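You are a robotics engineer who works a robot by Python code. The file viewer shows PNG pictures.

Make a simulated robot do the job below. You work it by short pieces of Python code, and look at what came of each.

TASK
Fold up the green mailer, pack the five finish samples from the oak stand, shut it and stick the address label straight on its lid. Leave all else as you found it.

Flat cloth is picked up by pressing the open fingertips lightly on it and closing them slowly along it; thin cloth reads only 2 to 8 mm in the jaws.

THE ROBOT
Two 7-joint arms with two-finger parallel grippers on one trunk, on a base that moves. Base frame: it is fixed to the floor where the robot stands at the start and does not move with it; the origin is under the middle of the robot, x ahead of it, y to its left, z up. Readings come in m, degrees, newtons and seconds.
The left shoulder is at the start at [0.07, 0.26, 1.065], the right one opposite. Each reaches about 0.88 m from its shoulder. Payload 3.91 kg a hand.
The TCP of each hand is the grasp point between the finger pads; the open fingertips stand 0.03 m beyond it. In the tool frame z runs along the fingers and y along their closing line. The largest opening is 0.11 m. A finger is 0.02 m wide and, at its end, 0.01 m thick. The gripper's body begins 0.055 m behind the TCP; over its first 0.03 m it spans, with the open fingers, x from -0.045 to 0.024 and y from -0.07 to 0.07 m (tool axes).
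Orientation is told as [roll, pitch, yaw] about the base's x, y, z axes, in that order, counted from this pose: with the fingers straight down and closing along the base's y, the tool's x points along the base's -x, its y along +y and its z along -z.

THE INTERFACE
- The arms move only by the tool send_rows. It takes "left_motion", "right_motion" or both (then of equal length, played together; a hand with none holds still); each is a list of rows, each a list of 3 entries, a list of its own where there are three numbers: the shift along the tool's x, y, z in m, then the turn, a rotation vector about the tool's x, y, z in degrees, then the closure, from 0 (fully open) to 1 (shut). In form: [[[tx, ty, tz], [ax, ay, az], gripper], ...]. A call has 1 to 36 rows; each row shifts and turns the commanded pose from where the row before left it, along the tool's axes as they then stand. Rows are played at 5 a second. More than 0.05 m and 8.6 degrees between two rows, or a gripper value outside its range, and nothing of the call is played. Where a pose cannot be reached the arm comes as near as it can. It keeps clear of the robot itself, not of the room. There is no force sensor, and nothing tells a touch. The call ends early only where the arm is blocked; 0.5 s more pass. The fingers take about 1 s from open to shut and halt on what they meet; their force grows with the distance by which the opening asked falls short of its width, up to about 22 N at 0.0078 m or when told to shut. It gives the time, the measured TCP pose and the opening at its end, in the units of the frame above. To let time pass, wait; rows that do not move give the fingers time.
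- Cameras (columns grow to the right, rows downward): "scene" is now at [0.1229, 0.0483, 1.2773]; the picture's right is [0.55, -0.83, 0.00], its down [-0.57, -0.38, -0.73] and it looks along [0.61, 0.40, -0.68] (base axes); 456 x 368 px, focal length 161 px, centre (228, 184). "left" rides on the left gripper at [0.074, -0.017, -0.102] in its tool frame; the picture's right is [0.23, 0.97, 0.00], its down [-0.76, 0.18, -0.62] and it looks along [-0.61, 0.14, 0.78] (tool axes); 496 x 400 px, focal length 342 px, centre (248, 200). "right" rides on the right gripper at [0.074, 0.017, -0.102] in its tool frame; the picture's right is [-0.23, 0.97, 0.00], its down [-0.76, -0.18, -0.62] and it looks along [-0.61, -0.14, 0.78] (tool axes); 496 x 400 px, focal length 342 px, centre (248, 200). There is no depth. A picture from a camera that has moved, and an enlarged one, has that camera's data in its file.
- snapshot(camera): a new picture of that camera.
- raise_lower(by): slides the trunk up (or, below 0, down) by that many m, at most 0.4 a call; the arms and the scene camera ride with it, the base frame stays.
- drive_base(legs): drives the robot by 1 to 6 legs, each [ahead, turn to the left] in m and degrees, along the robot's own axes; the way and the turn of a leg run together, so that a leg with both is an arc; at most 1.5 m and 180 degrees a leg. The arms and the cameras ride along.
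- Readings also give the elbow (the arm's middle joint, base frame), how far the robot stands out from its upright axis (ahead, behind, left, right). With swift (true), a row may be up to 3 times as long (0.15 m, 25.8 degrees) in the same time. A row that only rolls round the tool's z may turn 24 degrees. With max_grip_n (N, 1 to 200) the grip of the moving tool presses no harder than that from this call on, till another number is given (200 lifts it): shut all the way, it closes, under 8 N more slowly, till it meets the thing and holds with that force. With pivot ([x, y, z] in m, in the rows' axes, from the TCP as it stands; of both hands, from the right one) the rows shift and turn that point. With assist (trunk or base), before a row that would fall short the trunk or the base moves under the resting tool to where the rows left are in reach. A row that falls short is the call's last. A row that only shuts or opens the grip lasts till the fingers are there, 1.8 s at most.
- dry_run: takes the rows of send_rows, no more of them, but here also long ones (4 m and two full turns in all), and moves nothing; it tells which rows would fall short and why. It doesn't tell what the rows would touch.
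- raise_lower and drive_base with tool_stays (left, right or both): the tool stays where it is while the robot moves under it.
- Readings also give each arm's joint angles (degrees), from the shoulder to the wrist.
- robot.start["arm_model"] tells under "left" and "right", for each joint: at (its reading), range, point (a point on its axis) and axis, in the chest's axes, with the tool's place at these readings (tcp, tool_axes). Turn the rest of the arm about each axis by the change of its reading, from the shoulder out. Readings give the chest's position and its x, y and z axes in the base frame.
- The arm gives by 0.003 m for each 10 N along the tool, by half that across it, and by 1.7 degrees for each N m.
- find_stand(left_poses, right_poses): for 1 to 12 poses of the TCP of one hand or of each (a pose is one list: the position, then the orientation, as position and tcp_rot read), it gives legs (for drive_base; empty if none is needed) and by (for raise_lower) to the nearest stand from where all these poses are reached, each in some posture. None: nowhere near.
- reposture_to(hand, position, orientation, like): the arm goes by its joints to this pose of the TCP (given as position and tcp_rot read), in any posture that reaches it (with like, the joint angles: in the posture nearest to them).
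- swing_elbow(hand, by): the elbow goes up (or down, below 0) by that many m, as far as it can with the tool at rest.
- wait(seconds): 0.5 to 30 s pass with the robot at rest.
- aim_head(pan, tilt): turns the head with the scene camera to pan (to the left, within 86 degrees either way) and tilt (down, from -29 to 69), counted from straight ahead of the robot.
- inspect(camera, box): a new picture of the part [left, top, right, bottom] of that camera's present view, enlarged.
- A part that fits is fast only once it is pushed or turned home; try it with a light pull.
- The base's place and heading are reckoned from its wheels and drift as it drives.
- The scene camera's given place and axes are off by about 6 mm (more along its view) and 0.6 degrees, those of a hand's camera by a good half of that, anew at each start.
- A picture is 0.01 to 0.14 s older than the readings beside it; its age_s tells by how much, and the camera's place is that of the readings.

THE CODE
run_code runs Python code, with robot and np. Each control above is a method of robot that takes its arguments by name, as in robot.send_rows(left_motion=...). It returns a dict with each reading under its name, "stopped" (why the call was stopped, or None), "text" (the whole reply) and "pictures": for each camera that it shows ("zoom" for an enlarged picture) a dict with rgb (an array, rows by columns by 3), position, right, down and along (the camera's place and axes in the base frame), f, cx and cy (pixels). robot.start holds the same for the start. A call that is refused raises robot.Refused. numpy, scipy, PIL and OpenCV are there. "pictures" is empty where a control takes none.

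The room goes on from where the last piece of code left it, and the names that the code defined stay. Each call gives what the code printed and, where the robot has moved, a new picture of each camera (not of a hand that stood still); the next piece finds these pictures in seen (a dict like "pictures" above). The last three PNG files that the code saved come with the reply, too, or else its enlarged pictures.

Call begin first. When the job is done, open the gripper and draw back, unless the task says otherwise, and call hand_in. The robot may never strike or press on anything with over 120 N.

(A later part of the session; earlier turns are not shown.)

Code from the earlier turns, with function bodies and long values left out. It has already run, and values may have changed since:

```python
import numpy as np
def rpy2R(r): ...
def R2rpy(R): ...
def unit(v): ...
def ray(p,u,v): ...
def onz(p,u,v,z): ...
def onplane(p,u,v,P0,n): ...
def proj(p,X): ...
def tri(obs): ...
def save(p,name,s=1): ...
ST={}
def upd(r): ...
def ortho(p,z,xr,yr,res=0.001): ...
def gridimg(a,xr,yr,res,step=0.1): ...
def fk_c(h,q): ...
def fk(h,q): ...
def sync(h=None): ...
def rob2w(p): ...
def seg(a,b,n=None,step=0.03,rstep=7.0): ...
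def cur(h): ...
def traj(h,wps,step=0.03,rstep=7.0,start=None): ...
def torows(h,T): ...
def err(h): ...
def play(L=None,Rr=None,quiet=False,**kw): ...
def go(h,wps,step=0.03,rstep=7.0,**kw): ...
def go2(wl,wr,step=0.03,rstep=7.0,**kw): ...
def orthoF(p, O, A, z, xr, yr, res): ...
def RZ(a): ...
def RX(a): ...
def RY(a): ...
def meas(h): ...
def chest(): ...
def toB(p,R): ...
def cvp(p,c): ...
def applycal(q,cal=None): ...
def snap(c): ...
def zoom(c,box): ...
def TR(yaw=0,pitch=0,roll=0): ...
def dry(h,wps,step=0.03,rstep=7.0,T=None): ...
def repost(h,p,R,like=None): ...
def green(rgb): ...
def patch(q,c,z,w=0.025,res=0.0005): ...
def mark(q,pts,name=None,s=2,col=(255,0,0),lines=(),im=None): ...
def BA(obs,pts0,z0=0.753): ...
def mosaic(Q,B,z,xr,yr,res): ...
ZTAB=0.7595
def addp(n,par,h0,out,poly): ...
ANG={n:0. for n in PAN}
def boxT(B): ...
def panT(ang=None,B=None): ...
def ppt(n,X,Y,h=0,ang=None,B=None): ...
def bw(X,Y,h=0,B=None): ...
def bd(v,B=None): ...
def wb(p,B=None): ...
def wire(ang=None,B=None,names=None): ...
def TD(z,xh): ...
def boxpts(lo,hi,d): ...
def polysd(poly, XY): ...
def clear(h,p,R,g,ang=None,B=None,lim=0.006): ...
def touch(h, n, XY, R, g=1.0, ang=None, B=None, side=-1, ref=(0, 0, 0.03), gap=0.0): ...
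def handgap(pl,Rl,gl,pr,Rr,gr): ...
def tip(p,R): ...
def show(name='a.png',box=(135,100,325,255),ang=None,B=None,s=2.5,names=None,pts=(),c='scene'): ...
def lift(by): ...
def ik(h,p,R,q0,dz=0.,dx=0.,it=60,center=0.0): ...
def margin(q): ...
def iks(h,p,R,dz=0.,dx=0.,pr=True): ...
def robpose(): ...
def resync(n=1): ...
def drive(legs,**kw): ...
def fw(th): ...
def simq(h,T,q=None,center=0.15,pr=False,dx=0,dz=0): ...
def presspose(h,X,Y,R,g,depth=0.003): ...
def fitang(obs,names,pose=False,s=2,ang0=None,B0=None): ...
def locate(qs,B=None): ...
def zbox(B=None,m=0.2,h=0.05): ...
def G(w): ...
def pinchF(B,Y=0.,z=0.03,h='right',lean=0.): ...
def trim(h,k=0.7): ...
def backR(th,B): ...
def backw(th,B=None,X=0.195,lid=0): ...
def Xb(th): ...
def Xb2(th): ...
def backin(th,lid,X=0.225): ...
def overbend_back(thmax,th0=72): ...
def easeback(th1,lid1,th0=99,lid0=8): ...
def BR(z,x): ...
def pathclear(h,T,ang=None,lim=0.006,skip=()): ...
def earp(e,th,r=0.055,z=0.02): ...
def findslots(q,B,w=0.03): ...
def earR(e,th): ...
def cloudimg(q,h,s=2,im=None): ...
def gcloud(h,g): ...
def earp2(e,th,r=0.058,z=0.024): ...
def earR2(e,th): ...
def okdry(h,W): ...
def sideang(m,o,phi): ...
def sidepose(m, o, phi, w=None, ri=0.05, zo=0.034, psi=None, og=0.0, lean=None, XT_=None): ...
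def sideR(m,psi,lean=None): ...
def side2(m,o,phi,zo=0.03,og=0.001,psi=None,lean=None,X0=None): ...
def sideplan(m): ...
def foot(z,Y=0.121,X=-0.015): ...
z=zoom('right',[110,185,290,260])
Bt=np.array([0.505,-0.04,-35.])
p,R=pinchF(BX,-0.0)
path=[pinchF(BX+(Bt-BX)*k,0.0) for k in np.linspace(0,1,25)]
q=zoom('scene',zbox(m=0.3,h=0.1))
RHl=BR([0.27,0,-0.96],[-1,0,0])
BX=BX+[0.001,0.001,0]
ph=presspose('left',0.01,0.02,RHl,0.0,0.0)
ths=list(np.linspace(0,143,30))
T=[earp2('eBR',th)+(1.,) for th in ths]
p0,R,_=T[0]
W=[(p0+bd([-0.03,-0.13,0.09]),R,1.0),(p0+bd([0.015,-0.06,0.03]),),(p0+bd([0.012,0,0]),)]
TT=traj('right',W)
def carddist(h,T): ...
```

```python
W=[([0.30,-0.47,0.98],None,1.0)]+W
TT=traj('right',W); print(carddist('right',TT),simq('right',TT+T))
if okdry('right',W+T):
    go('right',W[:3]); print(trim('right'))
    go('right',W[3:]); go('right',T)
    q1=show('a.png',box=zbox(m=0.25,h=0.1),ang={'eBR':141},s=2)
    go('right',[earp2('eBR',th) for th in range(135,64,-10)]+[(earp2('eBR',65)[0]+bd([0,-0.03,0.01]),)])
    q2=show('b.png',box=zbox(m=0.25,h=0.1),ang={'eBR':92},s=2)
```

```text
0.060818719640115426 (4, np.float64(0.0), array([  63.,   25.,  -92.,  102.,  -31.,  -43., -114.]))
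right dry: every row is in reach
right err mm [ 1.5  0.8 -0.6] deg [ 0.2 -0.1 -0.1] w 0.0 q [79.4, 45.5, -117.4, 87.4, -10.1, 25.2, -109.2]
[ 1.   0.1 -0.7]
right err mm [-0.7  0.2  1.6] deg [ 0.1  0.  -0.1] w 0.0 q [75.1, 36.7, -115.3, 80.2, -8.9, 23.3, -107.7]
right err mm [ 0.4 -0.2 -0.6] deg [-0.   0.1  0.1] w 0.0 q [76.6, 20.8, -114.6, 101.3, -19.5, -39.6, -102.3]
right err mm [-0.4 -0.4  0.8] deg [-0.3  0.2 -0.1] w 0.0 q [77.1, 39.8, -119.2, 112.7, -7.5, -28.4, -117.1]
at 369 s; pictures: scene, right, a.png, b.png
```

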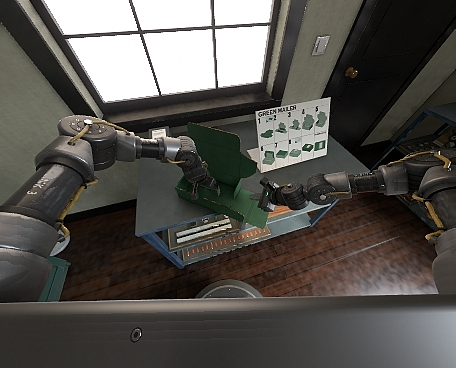

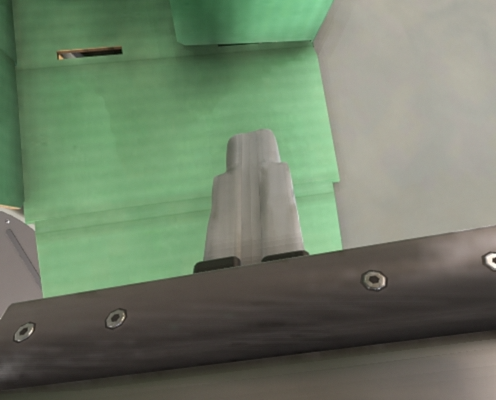

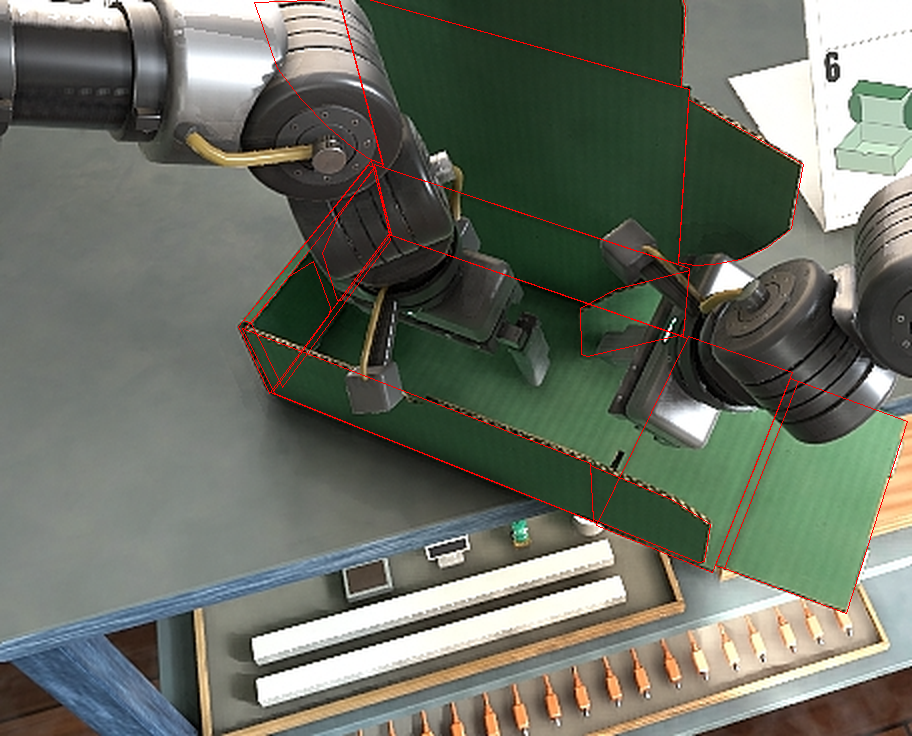

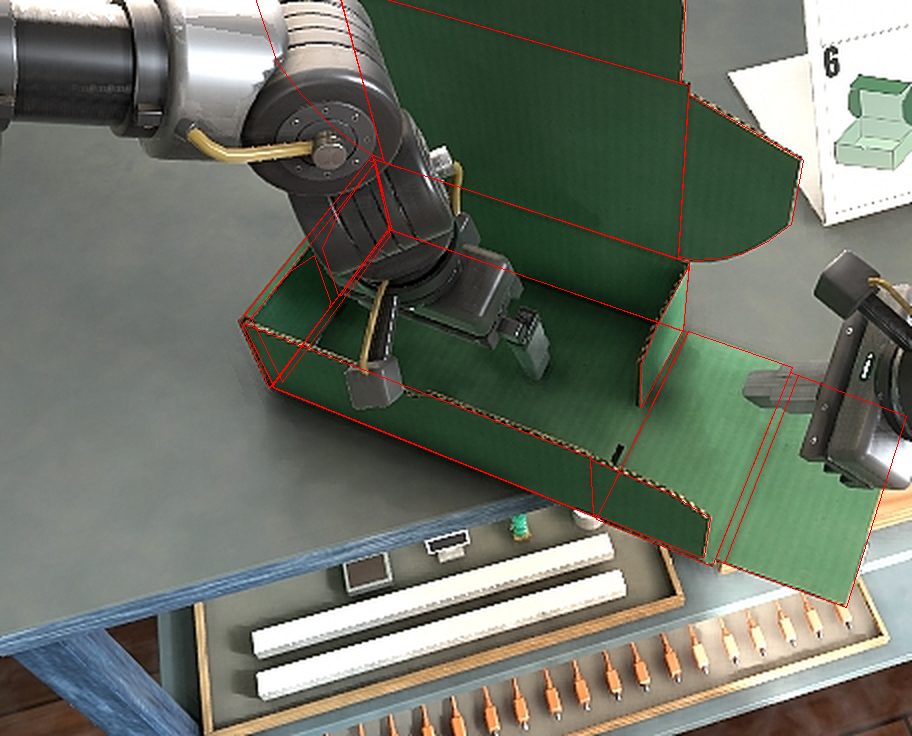

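```python
ANG['eBR']=92
ths=list(np.linspace(0,144,30))
T=[earp2('eFR',th,z=0.022)+(1.,) for th in ths]
p0,R,_=T[0]
W=[(p0+bd([0.10,-0.045,0.02]),R),(p0+bd([-0.01,-0.045,0.005]),R),(p0+bd([-0.01,0,0.0]),)]
TT=traj('right',W)
print(pathclear('right',TT,lim=0.015),pathclear('right',T,[{'eFR':th} for th in ths],lim=0.015,skip=['eFR']),simq('right',TT+T),handgap(*cur('left'),*T[-1]))
if okdry('right',W+T):
    go('right',W[:1],quiet=True); print(trim('right'))
    go('right',W[1:]); go('right',T)
    q1=show('a.png',box=zbox(m=0.25,h=0.1),ang={'eFR':142},s=2)
    go('right',[earp2('eFR',th,z=0.022) for th in range(135,64,-10)]+[(earp2('eFR',65,z=0.022)[0]+bd([0.02,-0.05,0.02]),)])
    q2=show('b.png',box=zbox(m=0.25,h=0.1),ang={'eFR':92},s=2)
```

```text
{'eFR': (10.0, 'f+', 9)} {'eBR': (10.7, 'f+', 22), 'F': (13.0, 'body', 29)} (14, np.float64(0.0), array([ 71.,  16., -93.,  97., -55., -24., -86.])) (29, 'wrist', 'cam')
right dry: every row is in reach
[-1.   0.2 -0.1]
right err mm [-1.9  1.3 -1.4] deg [0.  0.2 0.1] w 0.0 q [83.8, 17.4, -121.5, 124.4, -40.4, -41.4, -62.6]
right err mm [-1.1 -2.2  0.9] deg [-0.3  0.3  0.1] w 0.0 q [83.9, 12.7, -115.9, 98.6, -37.4, -17.5, -76.6]
right err mm [ 1.1  0.3 -0.5] deg [0.1 0.3 0.4] w 0.0 q [87.3, 31.3, -119.4, 116.1, -35.2, -22.0, -81.8]
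at 380 s; pictures: scene, right, a.png, b.png
```

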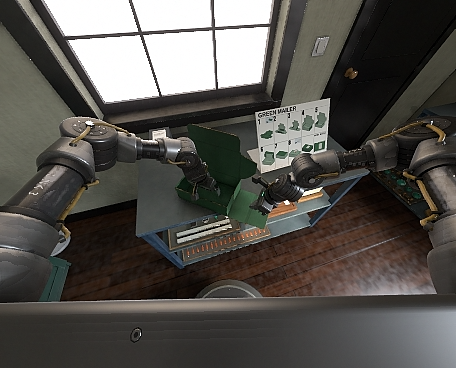

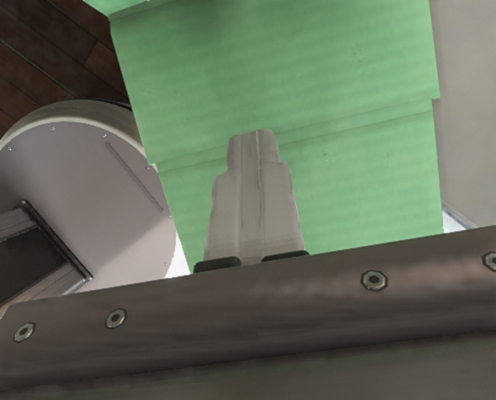

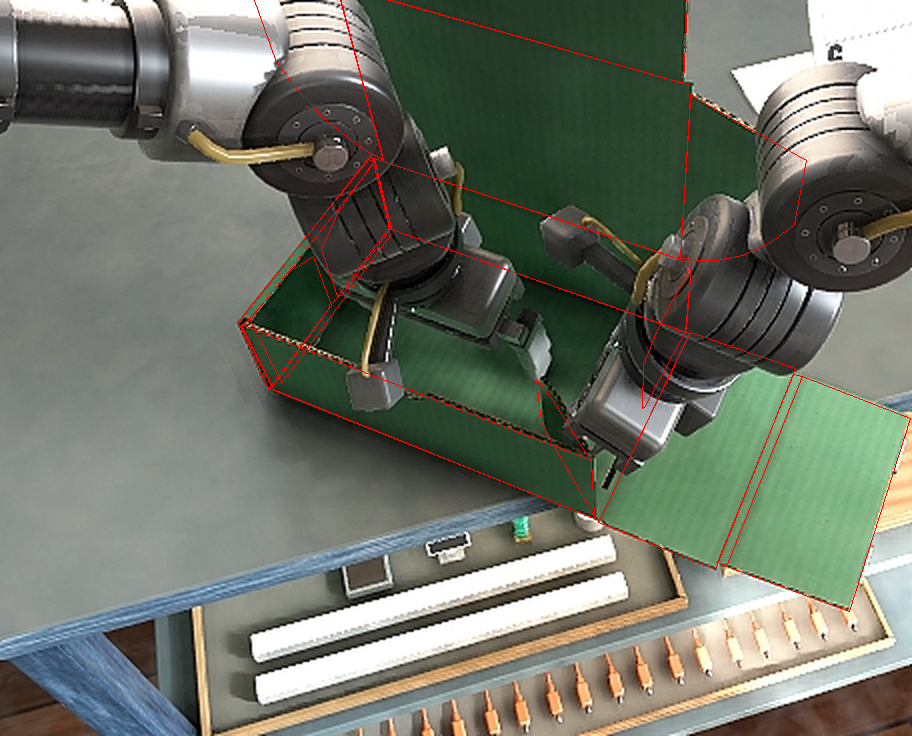

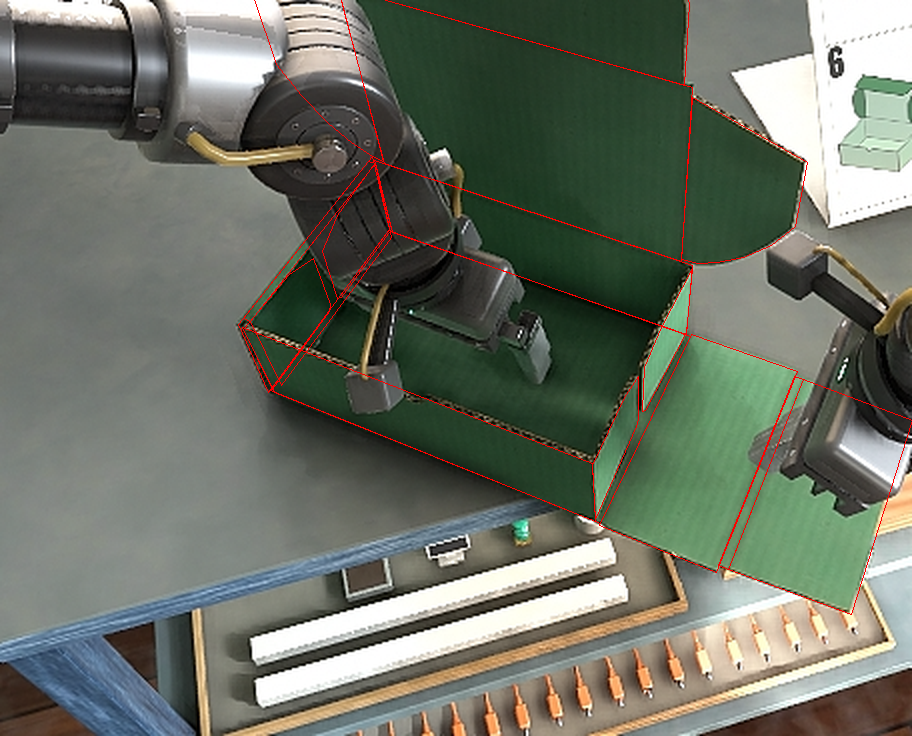

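```python
ANG['eFR']=92
p,R,g=cur('left'); gl=G(0.09)
ph=presspose('left',0.01,0.05,RHl,gl,0.0)
go('left',[(p+[0,0,0.018],None,gl),(ph+[0,0,0.01],)],quiet=True); print(trim('left'))
go('left',[(ph+[0,0,0.004],),(ph+[0,0,-0.007],None,None,4)])
SP=sideplan('R'); T=[s[2:5] for s in SP]
print(pathclear('right',T,[sideang('R',s[0],s[1]) for s in SP],lim=0.01,skip=['iR','oR','table']),min(handgap(*cur('left'),*t)[0] for t in T[::3]),carddist('right',T))
p0,R,_=T[0]; p,_,_=cur('right')
W=[(p+bd([0,-0.11,0.04]),),(p0+bd([0,-0.06,0.09]),R),(p0+bd([0,-0.06,-0.01]),R),(p0+bd([0,0,-0.008]),)]
TT=traj('right',W); print(simq('right',TT+T),pathclear('right',TT,lim=0.015,skip=['table']))
def edge_dist(h,T):
    dm=9
    for p,R,g in T:
        X=gcloud(h,g)[0][::3]@R.T+p; d=(X[:,:2]-[0.3635,0.286])@np.array([np.cos(np.radians(5.5)),np.sin(np.radians(5.5))])
        dm=min(dm,np.hypot(np.maximum(-d,0),np.maximum(X[:,2]-ZTAB,0)).min())
    return dm
print('table',edge_dist('right',TT+T))
if okdry('right',W+T) and edge_dist('right',TT+T)>0.012:
    go('right',W[:3]); print(trim('right'))
    go('right',W[3:])
    go('right',[T[i] for i,s in enumerate(SP) if s[0]<=85],step=0.02)
    q1=show('a.png',box=zbox(m=0.25,h=0.15),ang=sideang('R',85,24),s=2)
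```

```text
[-1.1  1.5  0.5]
left err mm [-0.1  1.4  7.7] deg [-0.1 -0.2 -0. ] w 0.0897 q [84.9, 16.6, -115.9, 83.2, -50.4, -12.4, 131.0]
{'eFR': (0.1, 'f-', 48), 'eBR': (0.1, 'f-', 48), 'tR': (-0.0, 'f-', 48)} 51 0.15048997330779912
(11, np.float64(0.0), array([  85.,   -3., -113.,   87.,  -73.,  -16.,   25.])) {'iR': (7.4, 'f-', 25)}
table 0.024080781044003463
right dry: every row is in reach
right err mm [ 0.8 -0.5  1.7] deg [0.  0.4 0.1] w 0.0 q [42.5, 56.9, -116.0, 103.1, 36.1, 3.0, -45.8]
[0.4 0.  1.7]
right err mm [-0.6  0.5 -0.2] deg [0.1 0.1 0. ] w 0.0 q [44.6, 50.2, -115.3, 103.1, 34.8, -4.1, -45.5]
right err mm [1.  1.4 0.1] deg [ 0.1 -0.4  0. ] w 0.0903 q [59.7, 40.1, -110.6, 116.3, 23.0, -28.6, -38.5]
at 393 s; pictures: scene, right, left, a.png
```

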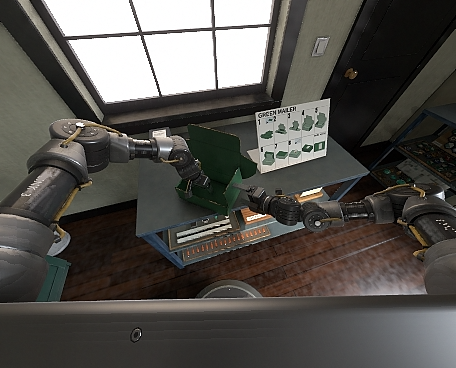

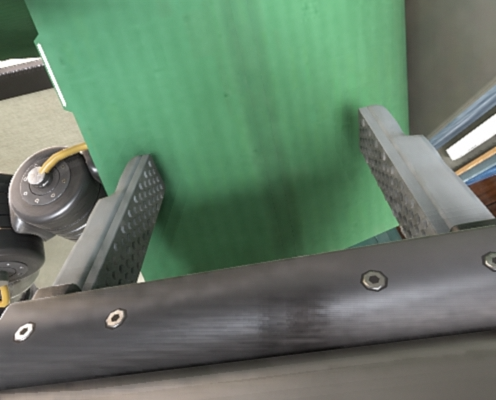

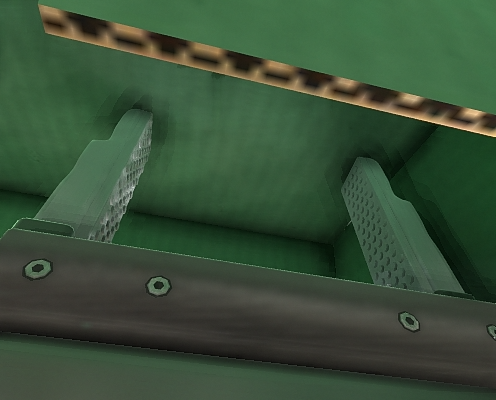

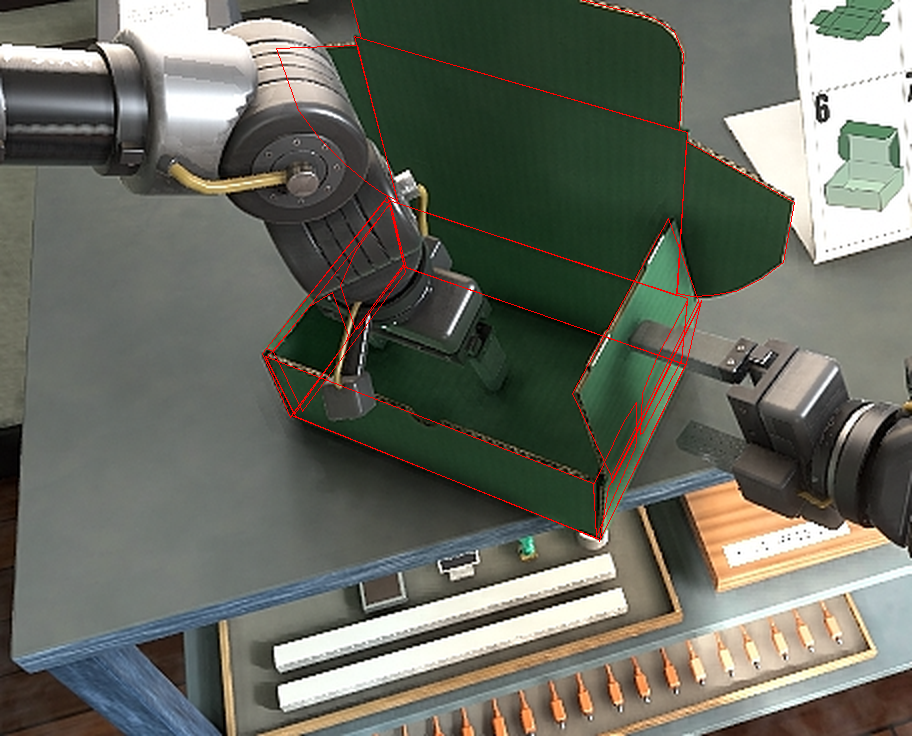

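```python
go('right',[T[i] for i,s in enumerate(SP) if s[0]>85 and s[1]<=120],step=0.02)
q1=show('a.png',box=None,c='right',ang=sideang('R',89,120),s=2)
e=err('right')[0]
if np.linalg.norm(e)<0.005:
    go('right',[T[i]+(2,) for i,s in enumerate(SP) if s[0]>85 and 120<s[1]<=160],step=0.02)
    W=[side2('R',90,160+2*k,zo=0.027-0.016*k,psi=80+10*k,lean=14-6*k,X0=-0.005-0.01*k)[:3] for k in np.linspace(0,1,8)]
    print([round(0.11*(1-w[2]),4) for w in W],clear('right',*W[-1],sideang('R',90,162),lim=0.012))
    go('right',W)
    q2=show('b.png',box=None,c='right',ang=sideang('R',90,162),s=2)
```

```text
right err mm [-0.  -0.2  1.5] deg [0.1 0.  0. ] w 0.0606 q [82.0, 16.3, -110.4, 107.6, -45.0, -37.9, 17.1]
right err mm [-0.3  1.4 -0.3] deg [ 0.3  0.1 -0.1] w 0.0292 q [85.7, 3.4, -111.5, 95.4, -65.7, -23.1, 26.9]
[0.0289, 0.0295, 0.0301, 0.0307, 0.0312, 0.0318, 0.0324, 0.033] {'base': (8.1, 'f-'), 'eFR': (5.9, 'f+'), 'eBR': (11.0, 'f+'), 'oR': (1.0, 'f+'), 'tR': (1.0, 'f+'), 'iR': (0.0, 'f-'), 'lid': (10.1, 'cam'), 'wR': (10.1, 'cam'), 'table': (11.1, 'f+')}
right err mm [0.7 0.8 1.2] deg [0.3 0.1 0.1] w 0.0342 q [84.5, -2.9, -112.0, 82.3, -70.4, -10.0, 20.7]
at 404 s; pictures: scene, right, a.png, b.png
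```

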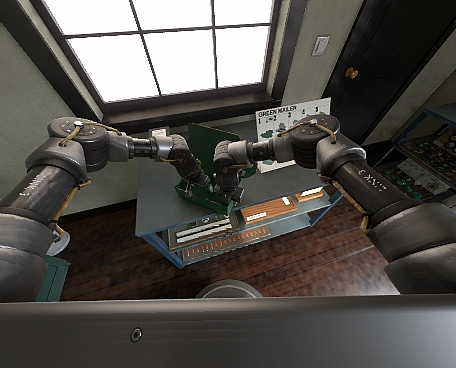

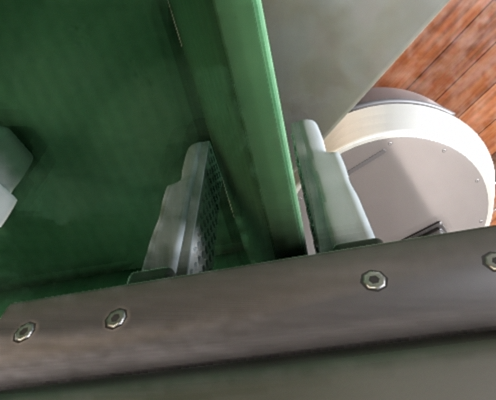

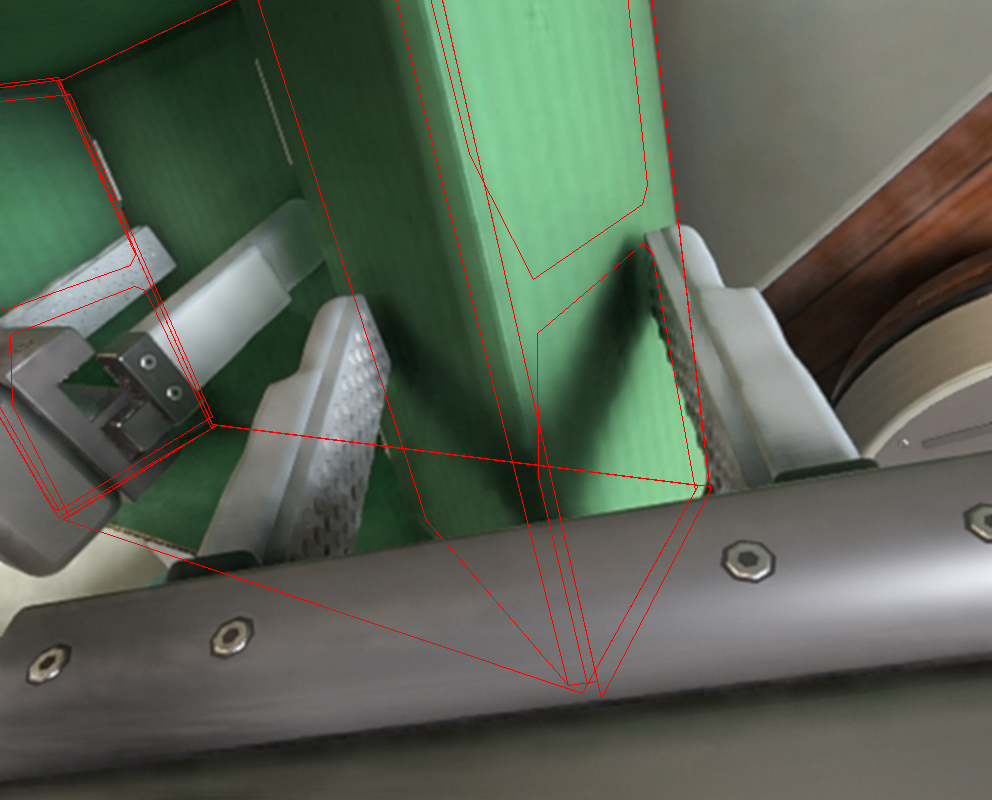

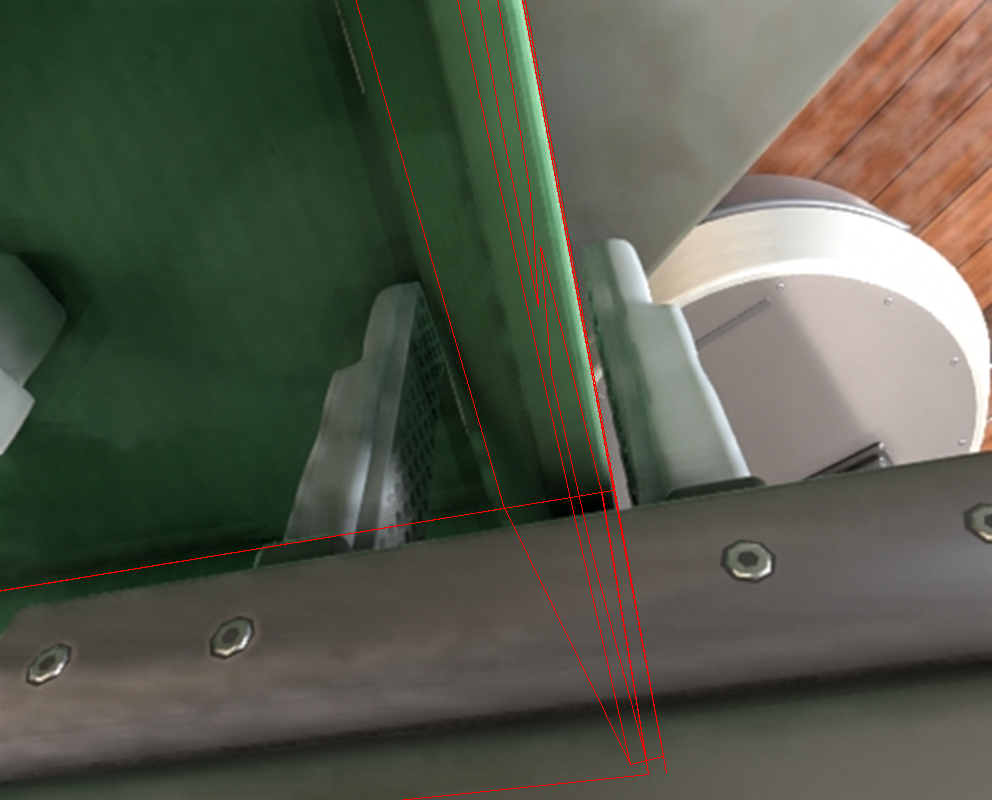

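```python
R2=sideR('R',90,8)
def footR(z,Y,X=-0.015): return tip(bw(X,Y,z),R2)
z=0.012
for k in range(9):
    w=ST['right_gripper_width']
    if w<0.0095: break
    go('right',[(footR(z,-(0.1258-max(w-0.004,0.009)/2)),R2,G(max(0,w-0.009)) if k<2 else 1.0,3)])
    print(k,'tip',wb(meas('right')[0]+R2[:,2]*0.03),'left',err('left')[0]); z+=0.001
q2=show('b.png',box=None,c='right',ang=sideang('R',90,180),s=2)
```

```text
right err mm [-0.  -0.4  0.5] deg [ 0.4 -0.1  0.2] w 0.0298 q [84.5, -2.8, -112.0, 82.5, -70.3, -10.2, 20.7]
0 tip [-0.0148 -0.111   0.0125] left [0.0001 0.0005 0.0066]
right err mm [-0.4 -0.2 -0.6] deg [ 0.5 -0.3 -0. ] w 0.0265 q [84.5, -2.4, -111.8, 83.3, -70.3, -10.6, 21.2]
1 tip [-0.0152 -0.1133  0.0124] left [0.0001 0.0006 0.0065]
right err mm [-1.2 -0.2 -0.6] deg [ 0.7 -0.4 -0.2] w 0.0229 q [84.5, -2.0, -111.7, 83.9, -70.2, -10.8, 21.5]
2 tip [-0.0158 -0.1154  0.0134] left [0.0001 0.0006 0.0067]
right err mm [-0.5 -0.4 -2.2] deg [ 0.5 -0.3 -0. ] w 0.0184 q [84.6, -1.9, -111.7, 84.0, -70.4, -10.7, 21.4]
3 tip [-0.0152 -0.117   0.0128] left [0.0003 0.0006 0.0066]
right err mm [ 0.1  1.  -2.1] deg [ 0.6 -0.3 -0.1] w 0.0168 q [84.6, -1.6, -111.6, 84.5, -70.4, -10.9, 21.6]
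4 tip [-0.0155 -0.1178  0.0139] left [0.0004 0.0007 0.0067]
right err mm [-2.3  0.  -2.2] deg [-0.2  0.1  0.1] w 0.009 q [84.8, -1.9, -111.7, 84.6, -71.3, -10.6, 22.0]
5 tip [-0.0169 -0.1207  0.0148] left [0.0005 0.0008 0.0067]
at 411 s; pictures: scene, right, b.png
```

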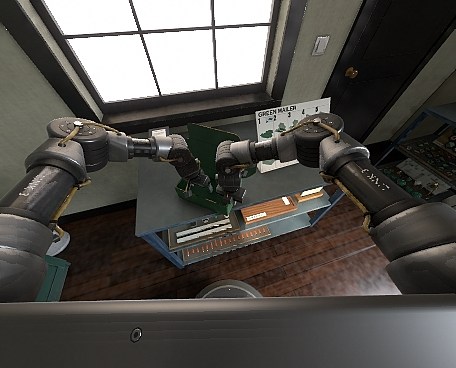

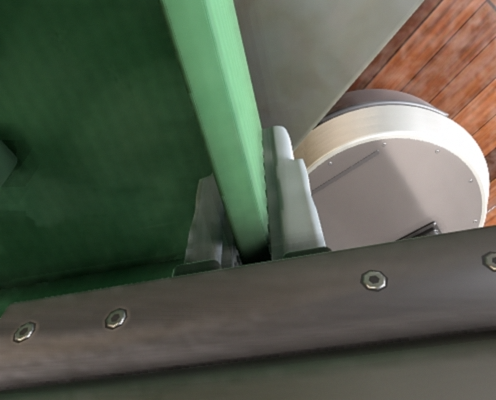

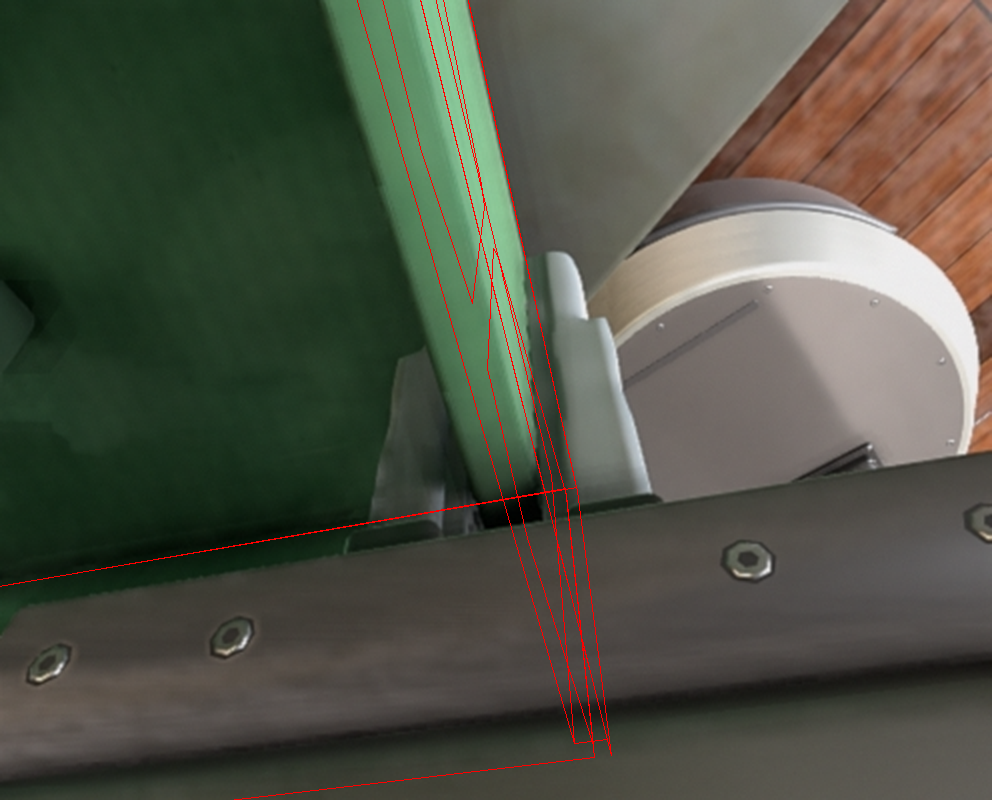

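```python
go('right',[(footR(0.009,-0.1205),R2,1.0,4)])
go('right',[(None,None,G(0.04),5)])
go('right',[(footR(0.11,-0.1205),R2)],step=0.02)
ANG.update(sideang('R',90,180)); ANG.update(eFR=90,eBR=90)
p,R,g=cur('left')
go2([(p+[0,0,0.02],),(p+bd([-0.03,0,0.12]),),(p+bd([-0.05,0.22,0.15]),)],[(footR(0.14,-0.15,-0.03),),(footR(0.16,-0.24,-0.06),)])
print(trim('left'),trim('right'))
q=zoom('scene',zbox(m=0.2,h=0.12)); save(q,'a.png',2); mark(q,[],'b.png',2,lines=wire())
```

```text
right err mm [-1.7  0.5  4.6] deg [-0.2  0.1  0.1] w 0.009 q [84.6, -1.9, -111.7, 84.2, -71.2, -10.6, 21.6]
right err mm [-0.3  0.7 -0.3] deg [-0.1  0.2 -0. ] w 0.0409 q [84.1, -1.8, -111.9, 83.8, -70.7, -10.9, 21.2]
right err mm [-1.9  2.2 -0.3] deg [-0.   0.1 -0. ] w 0.0409 q [97.5, -1.5, -112.1, 93.2, -71.2, -0.5, 29.0]
left err mm [ 0.1 -1.6 -1.7] deg [ 0.1 -0.1  0. ] w 0.0899 q [101.2, 40.2, -116.7, 82.3, -56.7, 6.1, 109.3]
right err mm [-1.5  2.   1.4] deg [-0.   0.3 -0. ] w 0.0409 q [109.0, 9.5, -114.0, 127.4, -68.5, -2.1, 49.2]
[ 0.1 -0.6 -1.3] [-1.4  2.8  1.3]
at 420 s; pictures: scene, right, left, a.png, b.png
```

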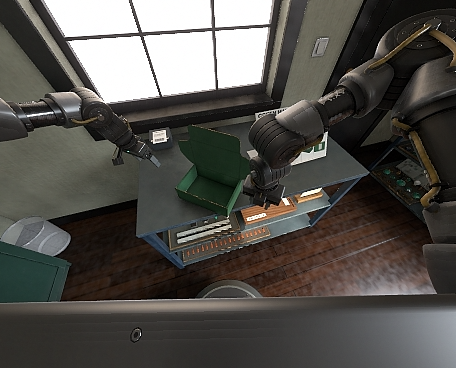

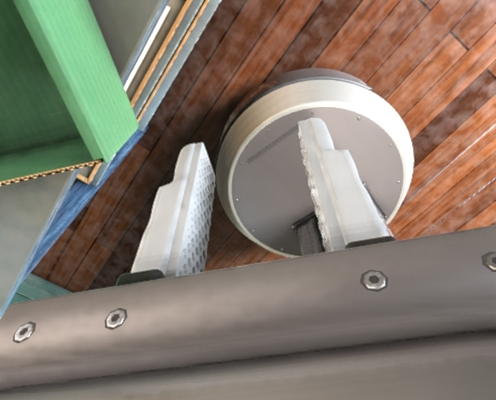

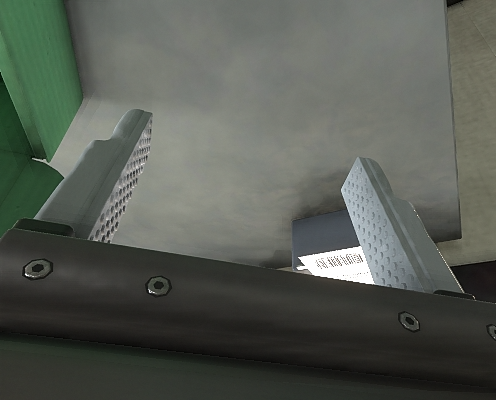

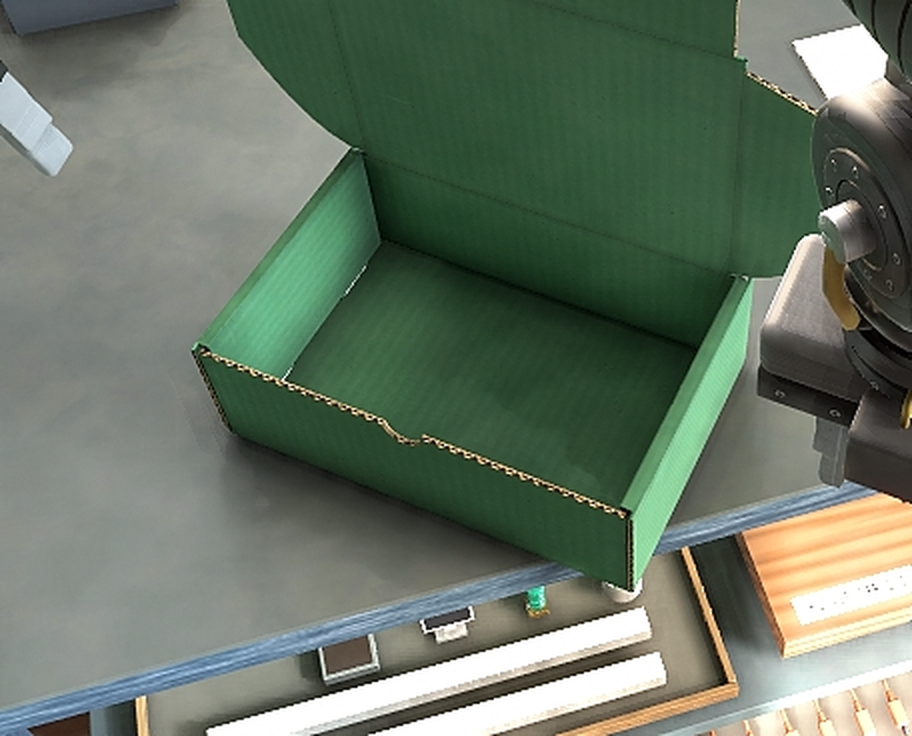

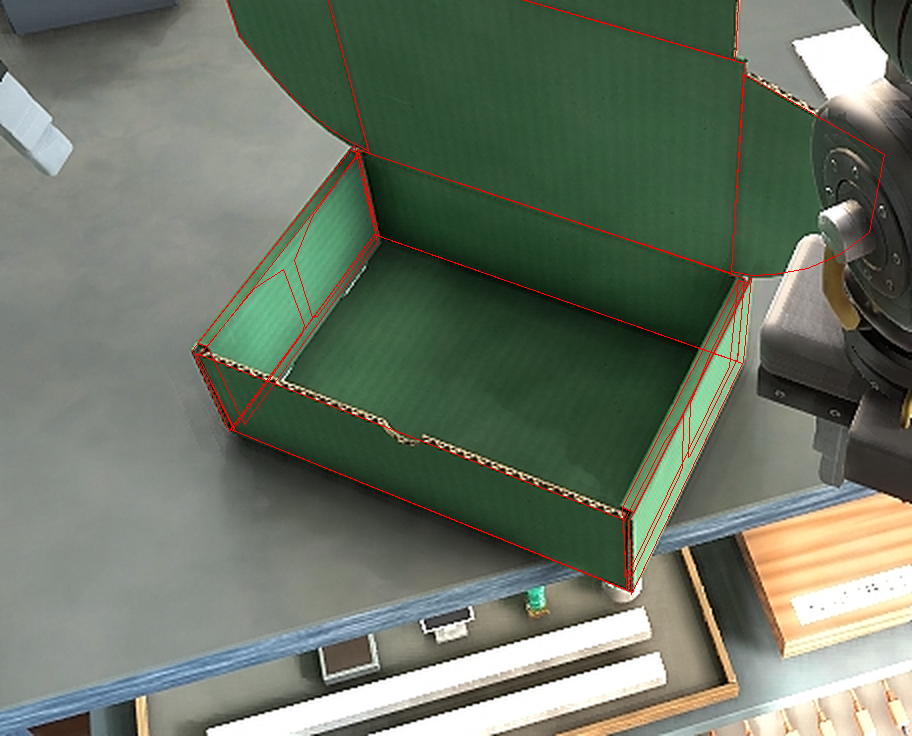

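```python
Bt=np.array([0.55,0.0,3.])
pl,Rl,gl=cur('left')
go('left',[([0.42,0.38,1.05],TD([0,-0.1,-1],[-0.3,1,0]),1.0)])
p,R=pinchF(BX,-0.0)
path=[pinchF(BX+(Bt-BX)*k,0.0) for k in np.linspace(0,1,16)]
W=[(p+bd([0,-0.05,0.11]),R,G(0.03)),(p+[0,0,0.07],R),(p,R)]
print(pathclear('right',traj('right',W),lim=0.012))
if okdry('right',W+path):
    go('right',W[:2]); print(trim('right')); go('right',W[2:],step=0.015)
    go('right',[(None,None,1.0)])
    go('right',[(pp+[0,0,0.002],RR) for pp,RR in path])
    go('right',[(path[-1][0],)])
    go('right',[(None,None,G(0.03),3),(path[-1][0]+[0,0,0.10],),([0.38,-0.25,1.06],None,0.0)])
    BX=Bt.copy()
    q=zoom('scene',zbox(m=0.2,h=0.12)); mark(q,[],'a.png',2,lines=wire())
```

```text
left err mm [-1.4 -0.2 -1. ] deg [-0.1  0.2  0. ] w 0.0001 q [138.9, 68.9, -131.3, 114.1, -84.0, 20.5, 68.0]
{'F': (10.8, 'f+', 16)}
right dry: every row is in reach
right err mm [-1.8  0.2 -1. ] deg [-0.2  0.   0.3] w 0.0308 q [97.0, -20.7, -113.9, 65.7, -68.3, 16.5, 112.7]
[-1.4  0.7 -0.8]
right err mm [ 1.9 -1.  -0.7] deg [-0.1 -0.2 -0.3] w 0.0308 q [88.6, -22.4, -118.9, 59.0, -64.6, 12.9, 109.7]
right err mm [ 1.9 -0.8 -0.8] deg [-0.1 -0.2 -0.2] w 0.0029 q [88.6, -22.5, -119.0, 58.8, -64.6, 13.0, 109.6]
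right err mm [ 0.5 -2.1  0.3] deg [ 0.1  0.  -0.4] w 0.0029 q [87.9, -23.3, -119.2, 50.0, -66.1, 16.1, 64.5]
right err mm [ 0.3 -1.9 -1. ] deg [ 0.  -0.2 -0.4] w 0.0029 q [87.6, -23.5, -119.5, 49.6, -65.9, 16.0, 64.4]
right err mm [-0.5 -1.9 -0.8] deg [ 0.4 -0.2 -0.2] w 0.1096 q [121.8, 21.5, -111.6, 111.4, -70.2, 23.9, 75.4]
at 439 s; pictures: scene, right, left, a.png
```

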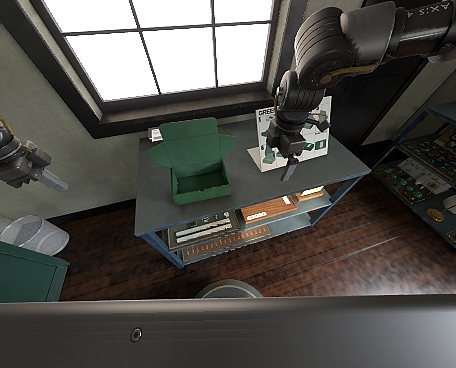

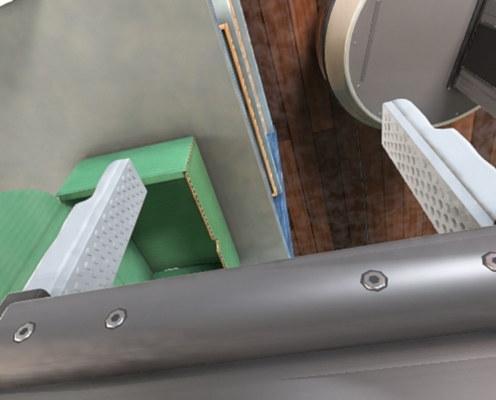

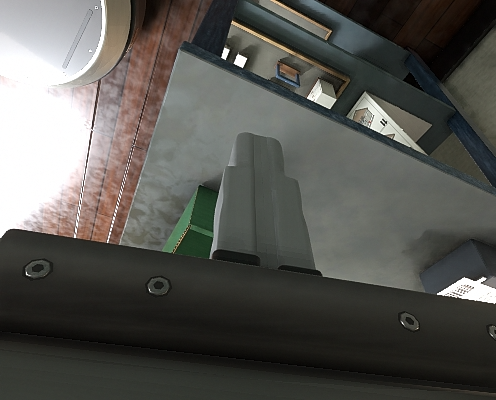

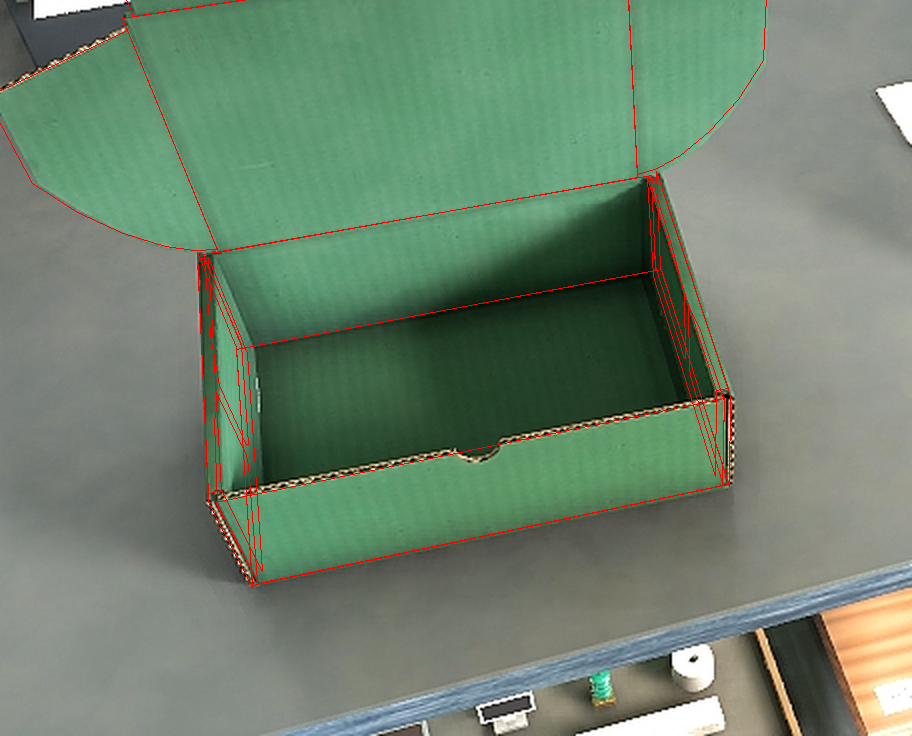

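```python
go('right',[([0.33,-0.38,1.06],TD([0,0,-1],[0.5,-1,0]))])
lift(0.18)
upd(robot.aim_head(pan=-40,tilt=38))
q=snap('scene'); save(q,'a.png',2)
xr=(-1.0,1.6);yr=(-2.8,0.2)
gridimg(ortho(q,0.0,xr,yr,0.003),xr,yr,0.003,0.25).save('b.png')
xr=(0.2,1.4);yr=(-1.3,0.2)
gridimg(ortho(zoom('scene',[150,90,330,240]),ZTAB,xr,yr,0.0015),xr,yr,0.0015,0.1).save('c.png')
```

```text
right err mm [-3.  -3.7 -1.7] deg [ 0.4 -0.4 -0.2] w 0.1096 q [127.5, 41.1, -118.5, 120.6, -73.4, 22.3, 39.2]
left (array([-0.0008, -0.0003, -0.0022]), array([0.0591, 0.3786, 0.1107]))
right (array([-0.001 , -0.0026, -0.0023]), array([ 0.2231, -0.2241, -0.2653]))
[0.8939, -0.3686, 1.3734] None
at 445 s; pictures: scene, right, left, a.png, b.png, c.png
```

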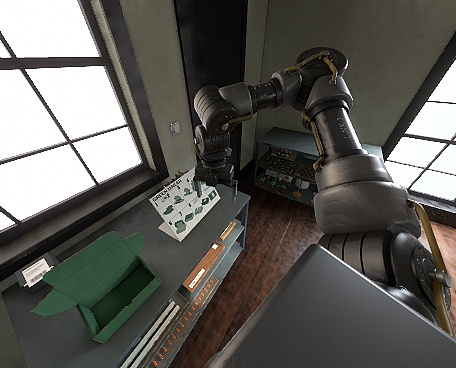

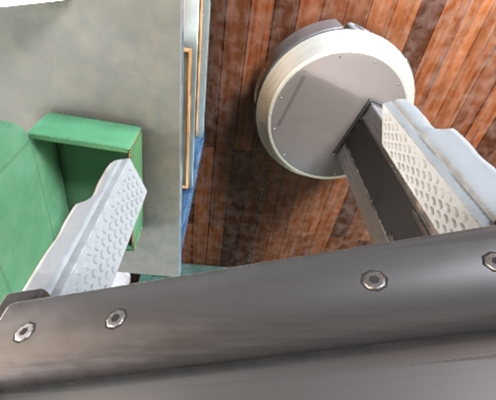

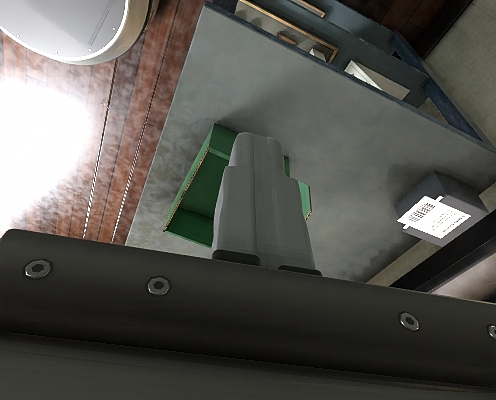

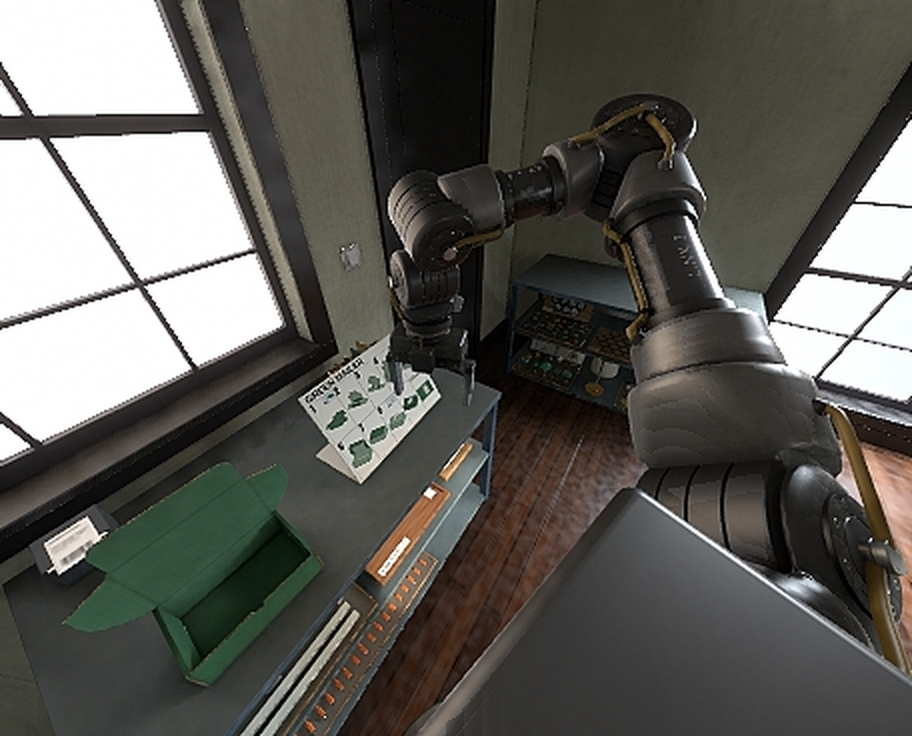

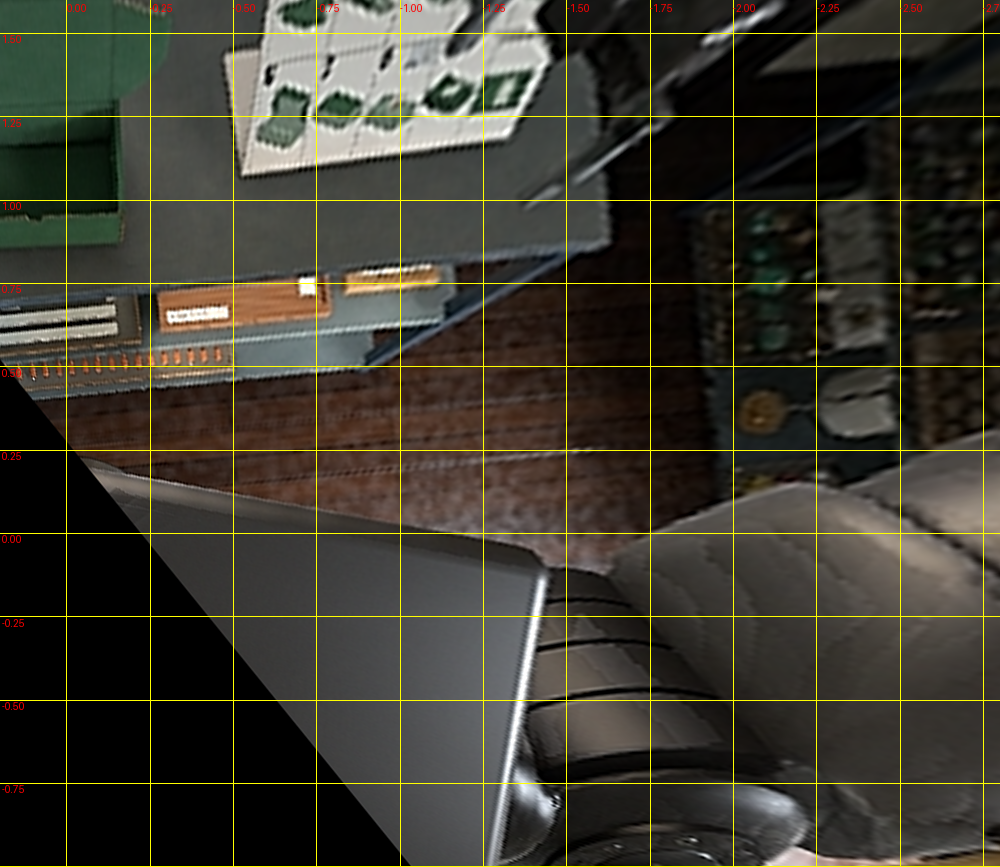

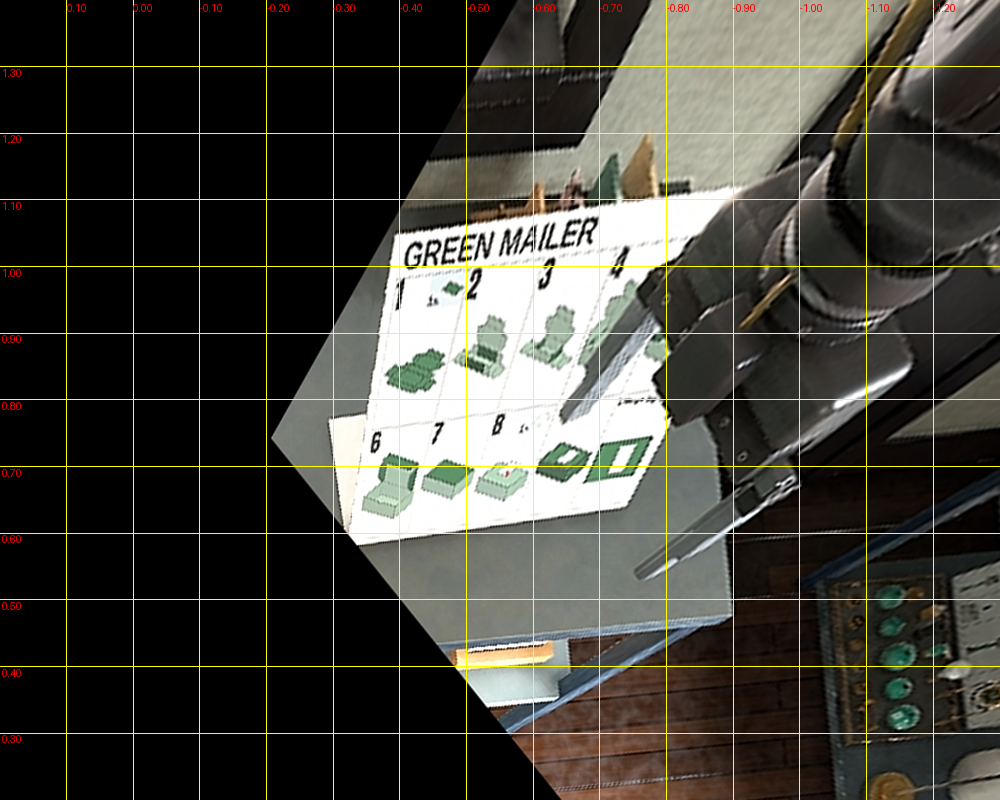

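```python
def wrap(a): return (a+180)%360-180
def goto(x,y,hd=None,rev=False):
    (px,py,_),a=robpose(); d=np.hypot(x-px,y-py); legs=[]
    if d>0.008:
        b=np.degrees(np.arctan2(y-py,x-px))+(180 if rev else 0); legs+=[[0,float(wrap(b-a))],[float(-d if rev else d),0]]; a=b
    if hd is not None: legs.append([0,float(wrap(hd-a))])
    legs=[l for l in legs if abs(l[0])>0.004 or abs(l[1])>0.4]
    return drive(legs)
goto(0.0,-1.2)
upd(robot.aim_head(pan=70,tilt=40))
q=snap('scene'); save(q,'a.png',2)
xr=(-0.5,1.6);yr=(-2.4,0.0)
gridimg(ortho(q,0.0,xr,yr,0.003),xr,yr,0.003,0.25).save('b.png')
```

```text
robot (array([-0.0409, -1.2179,  0.    ]), np.float64(-87.99999999999999)) None
at 457 s; pictures: scene, right, left, a.png, b.png
```

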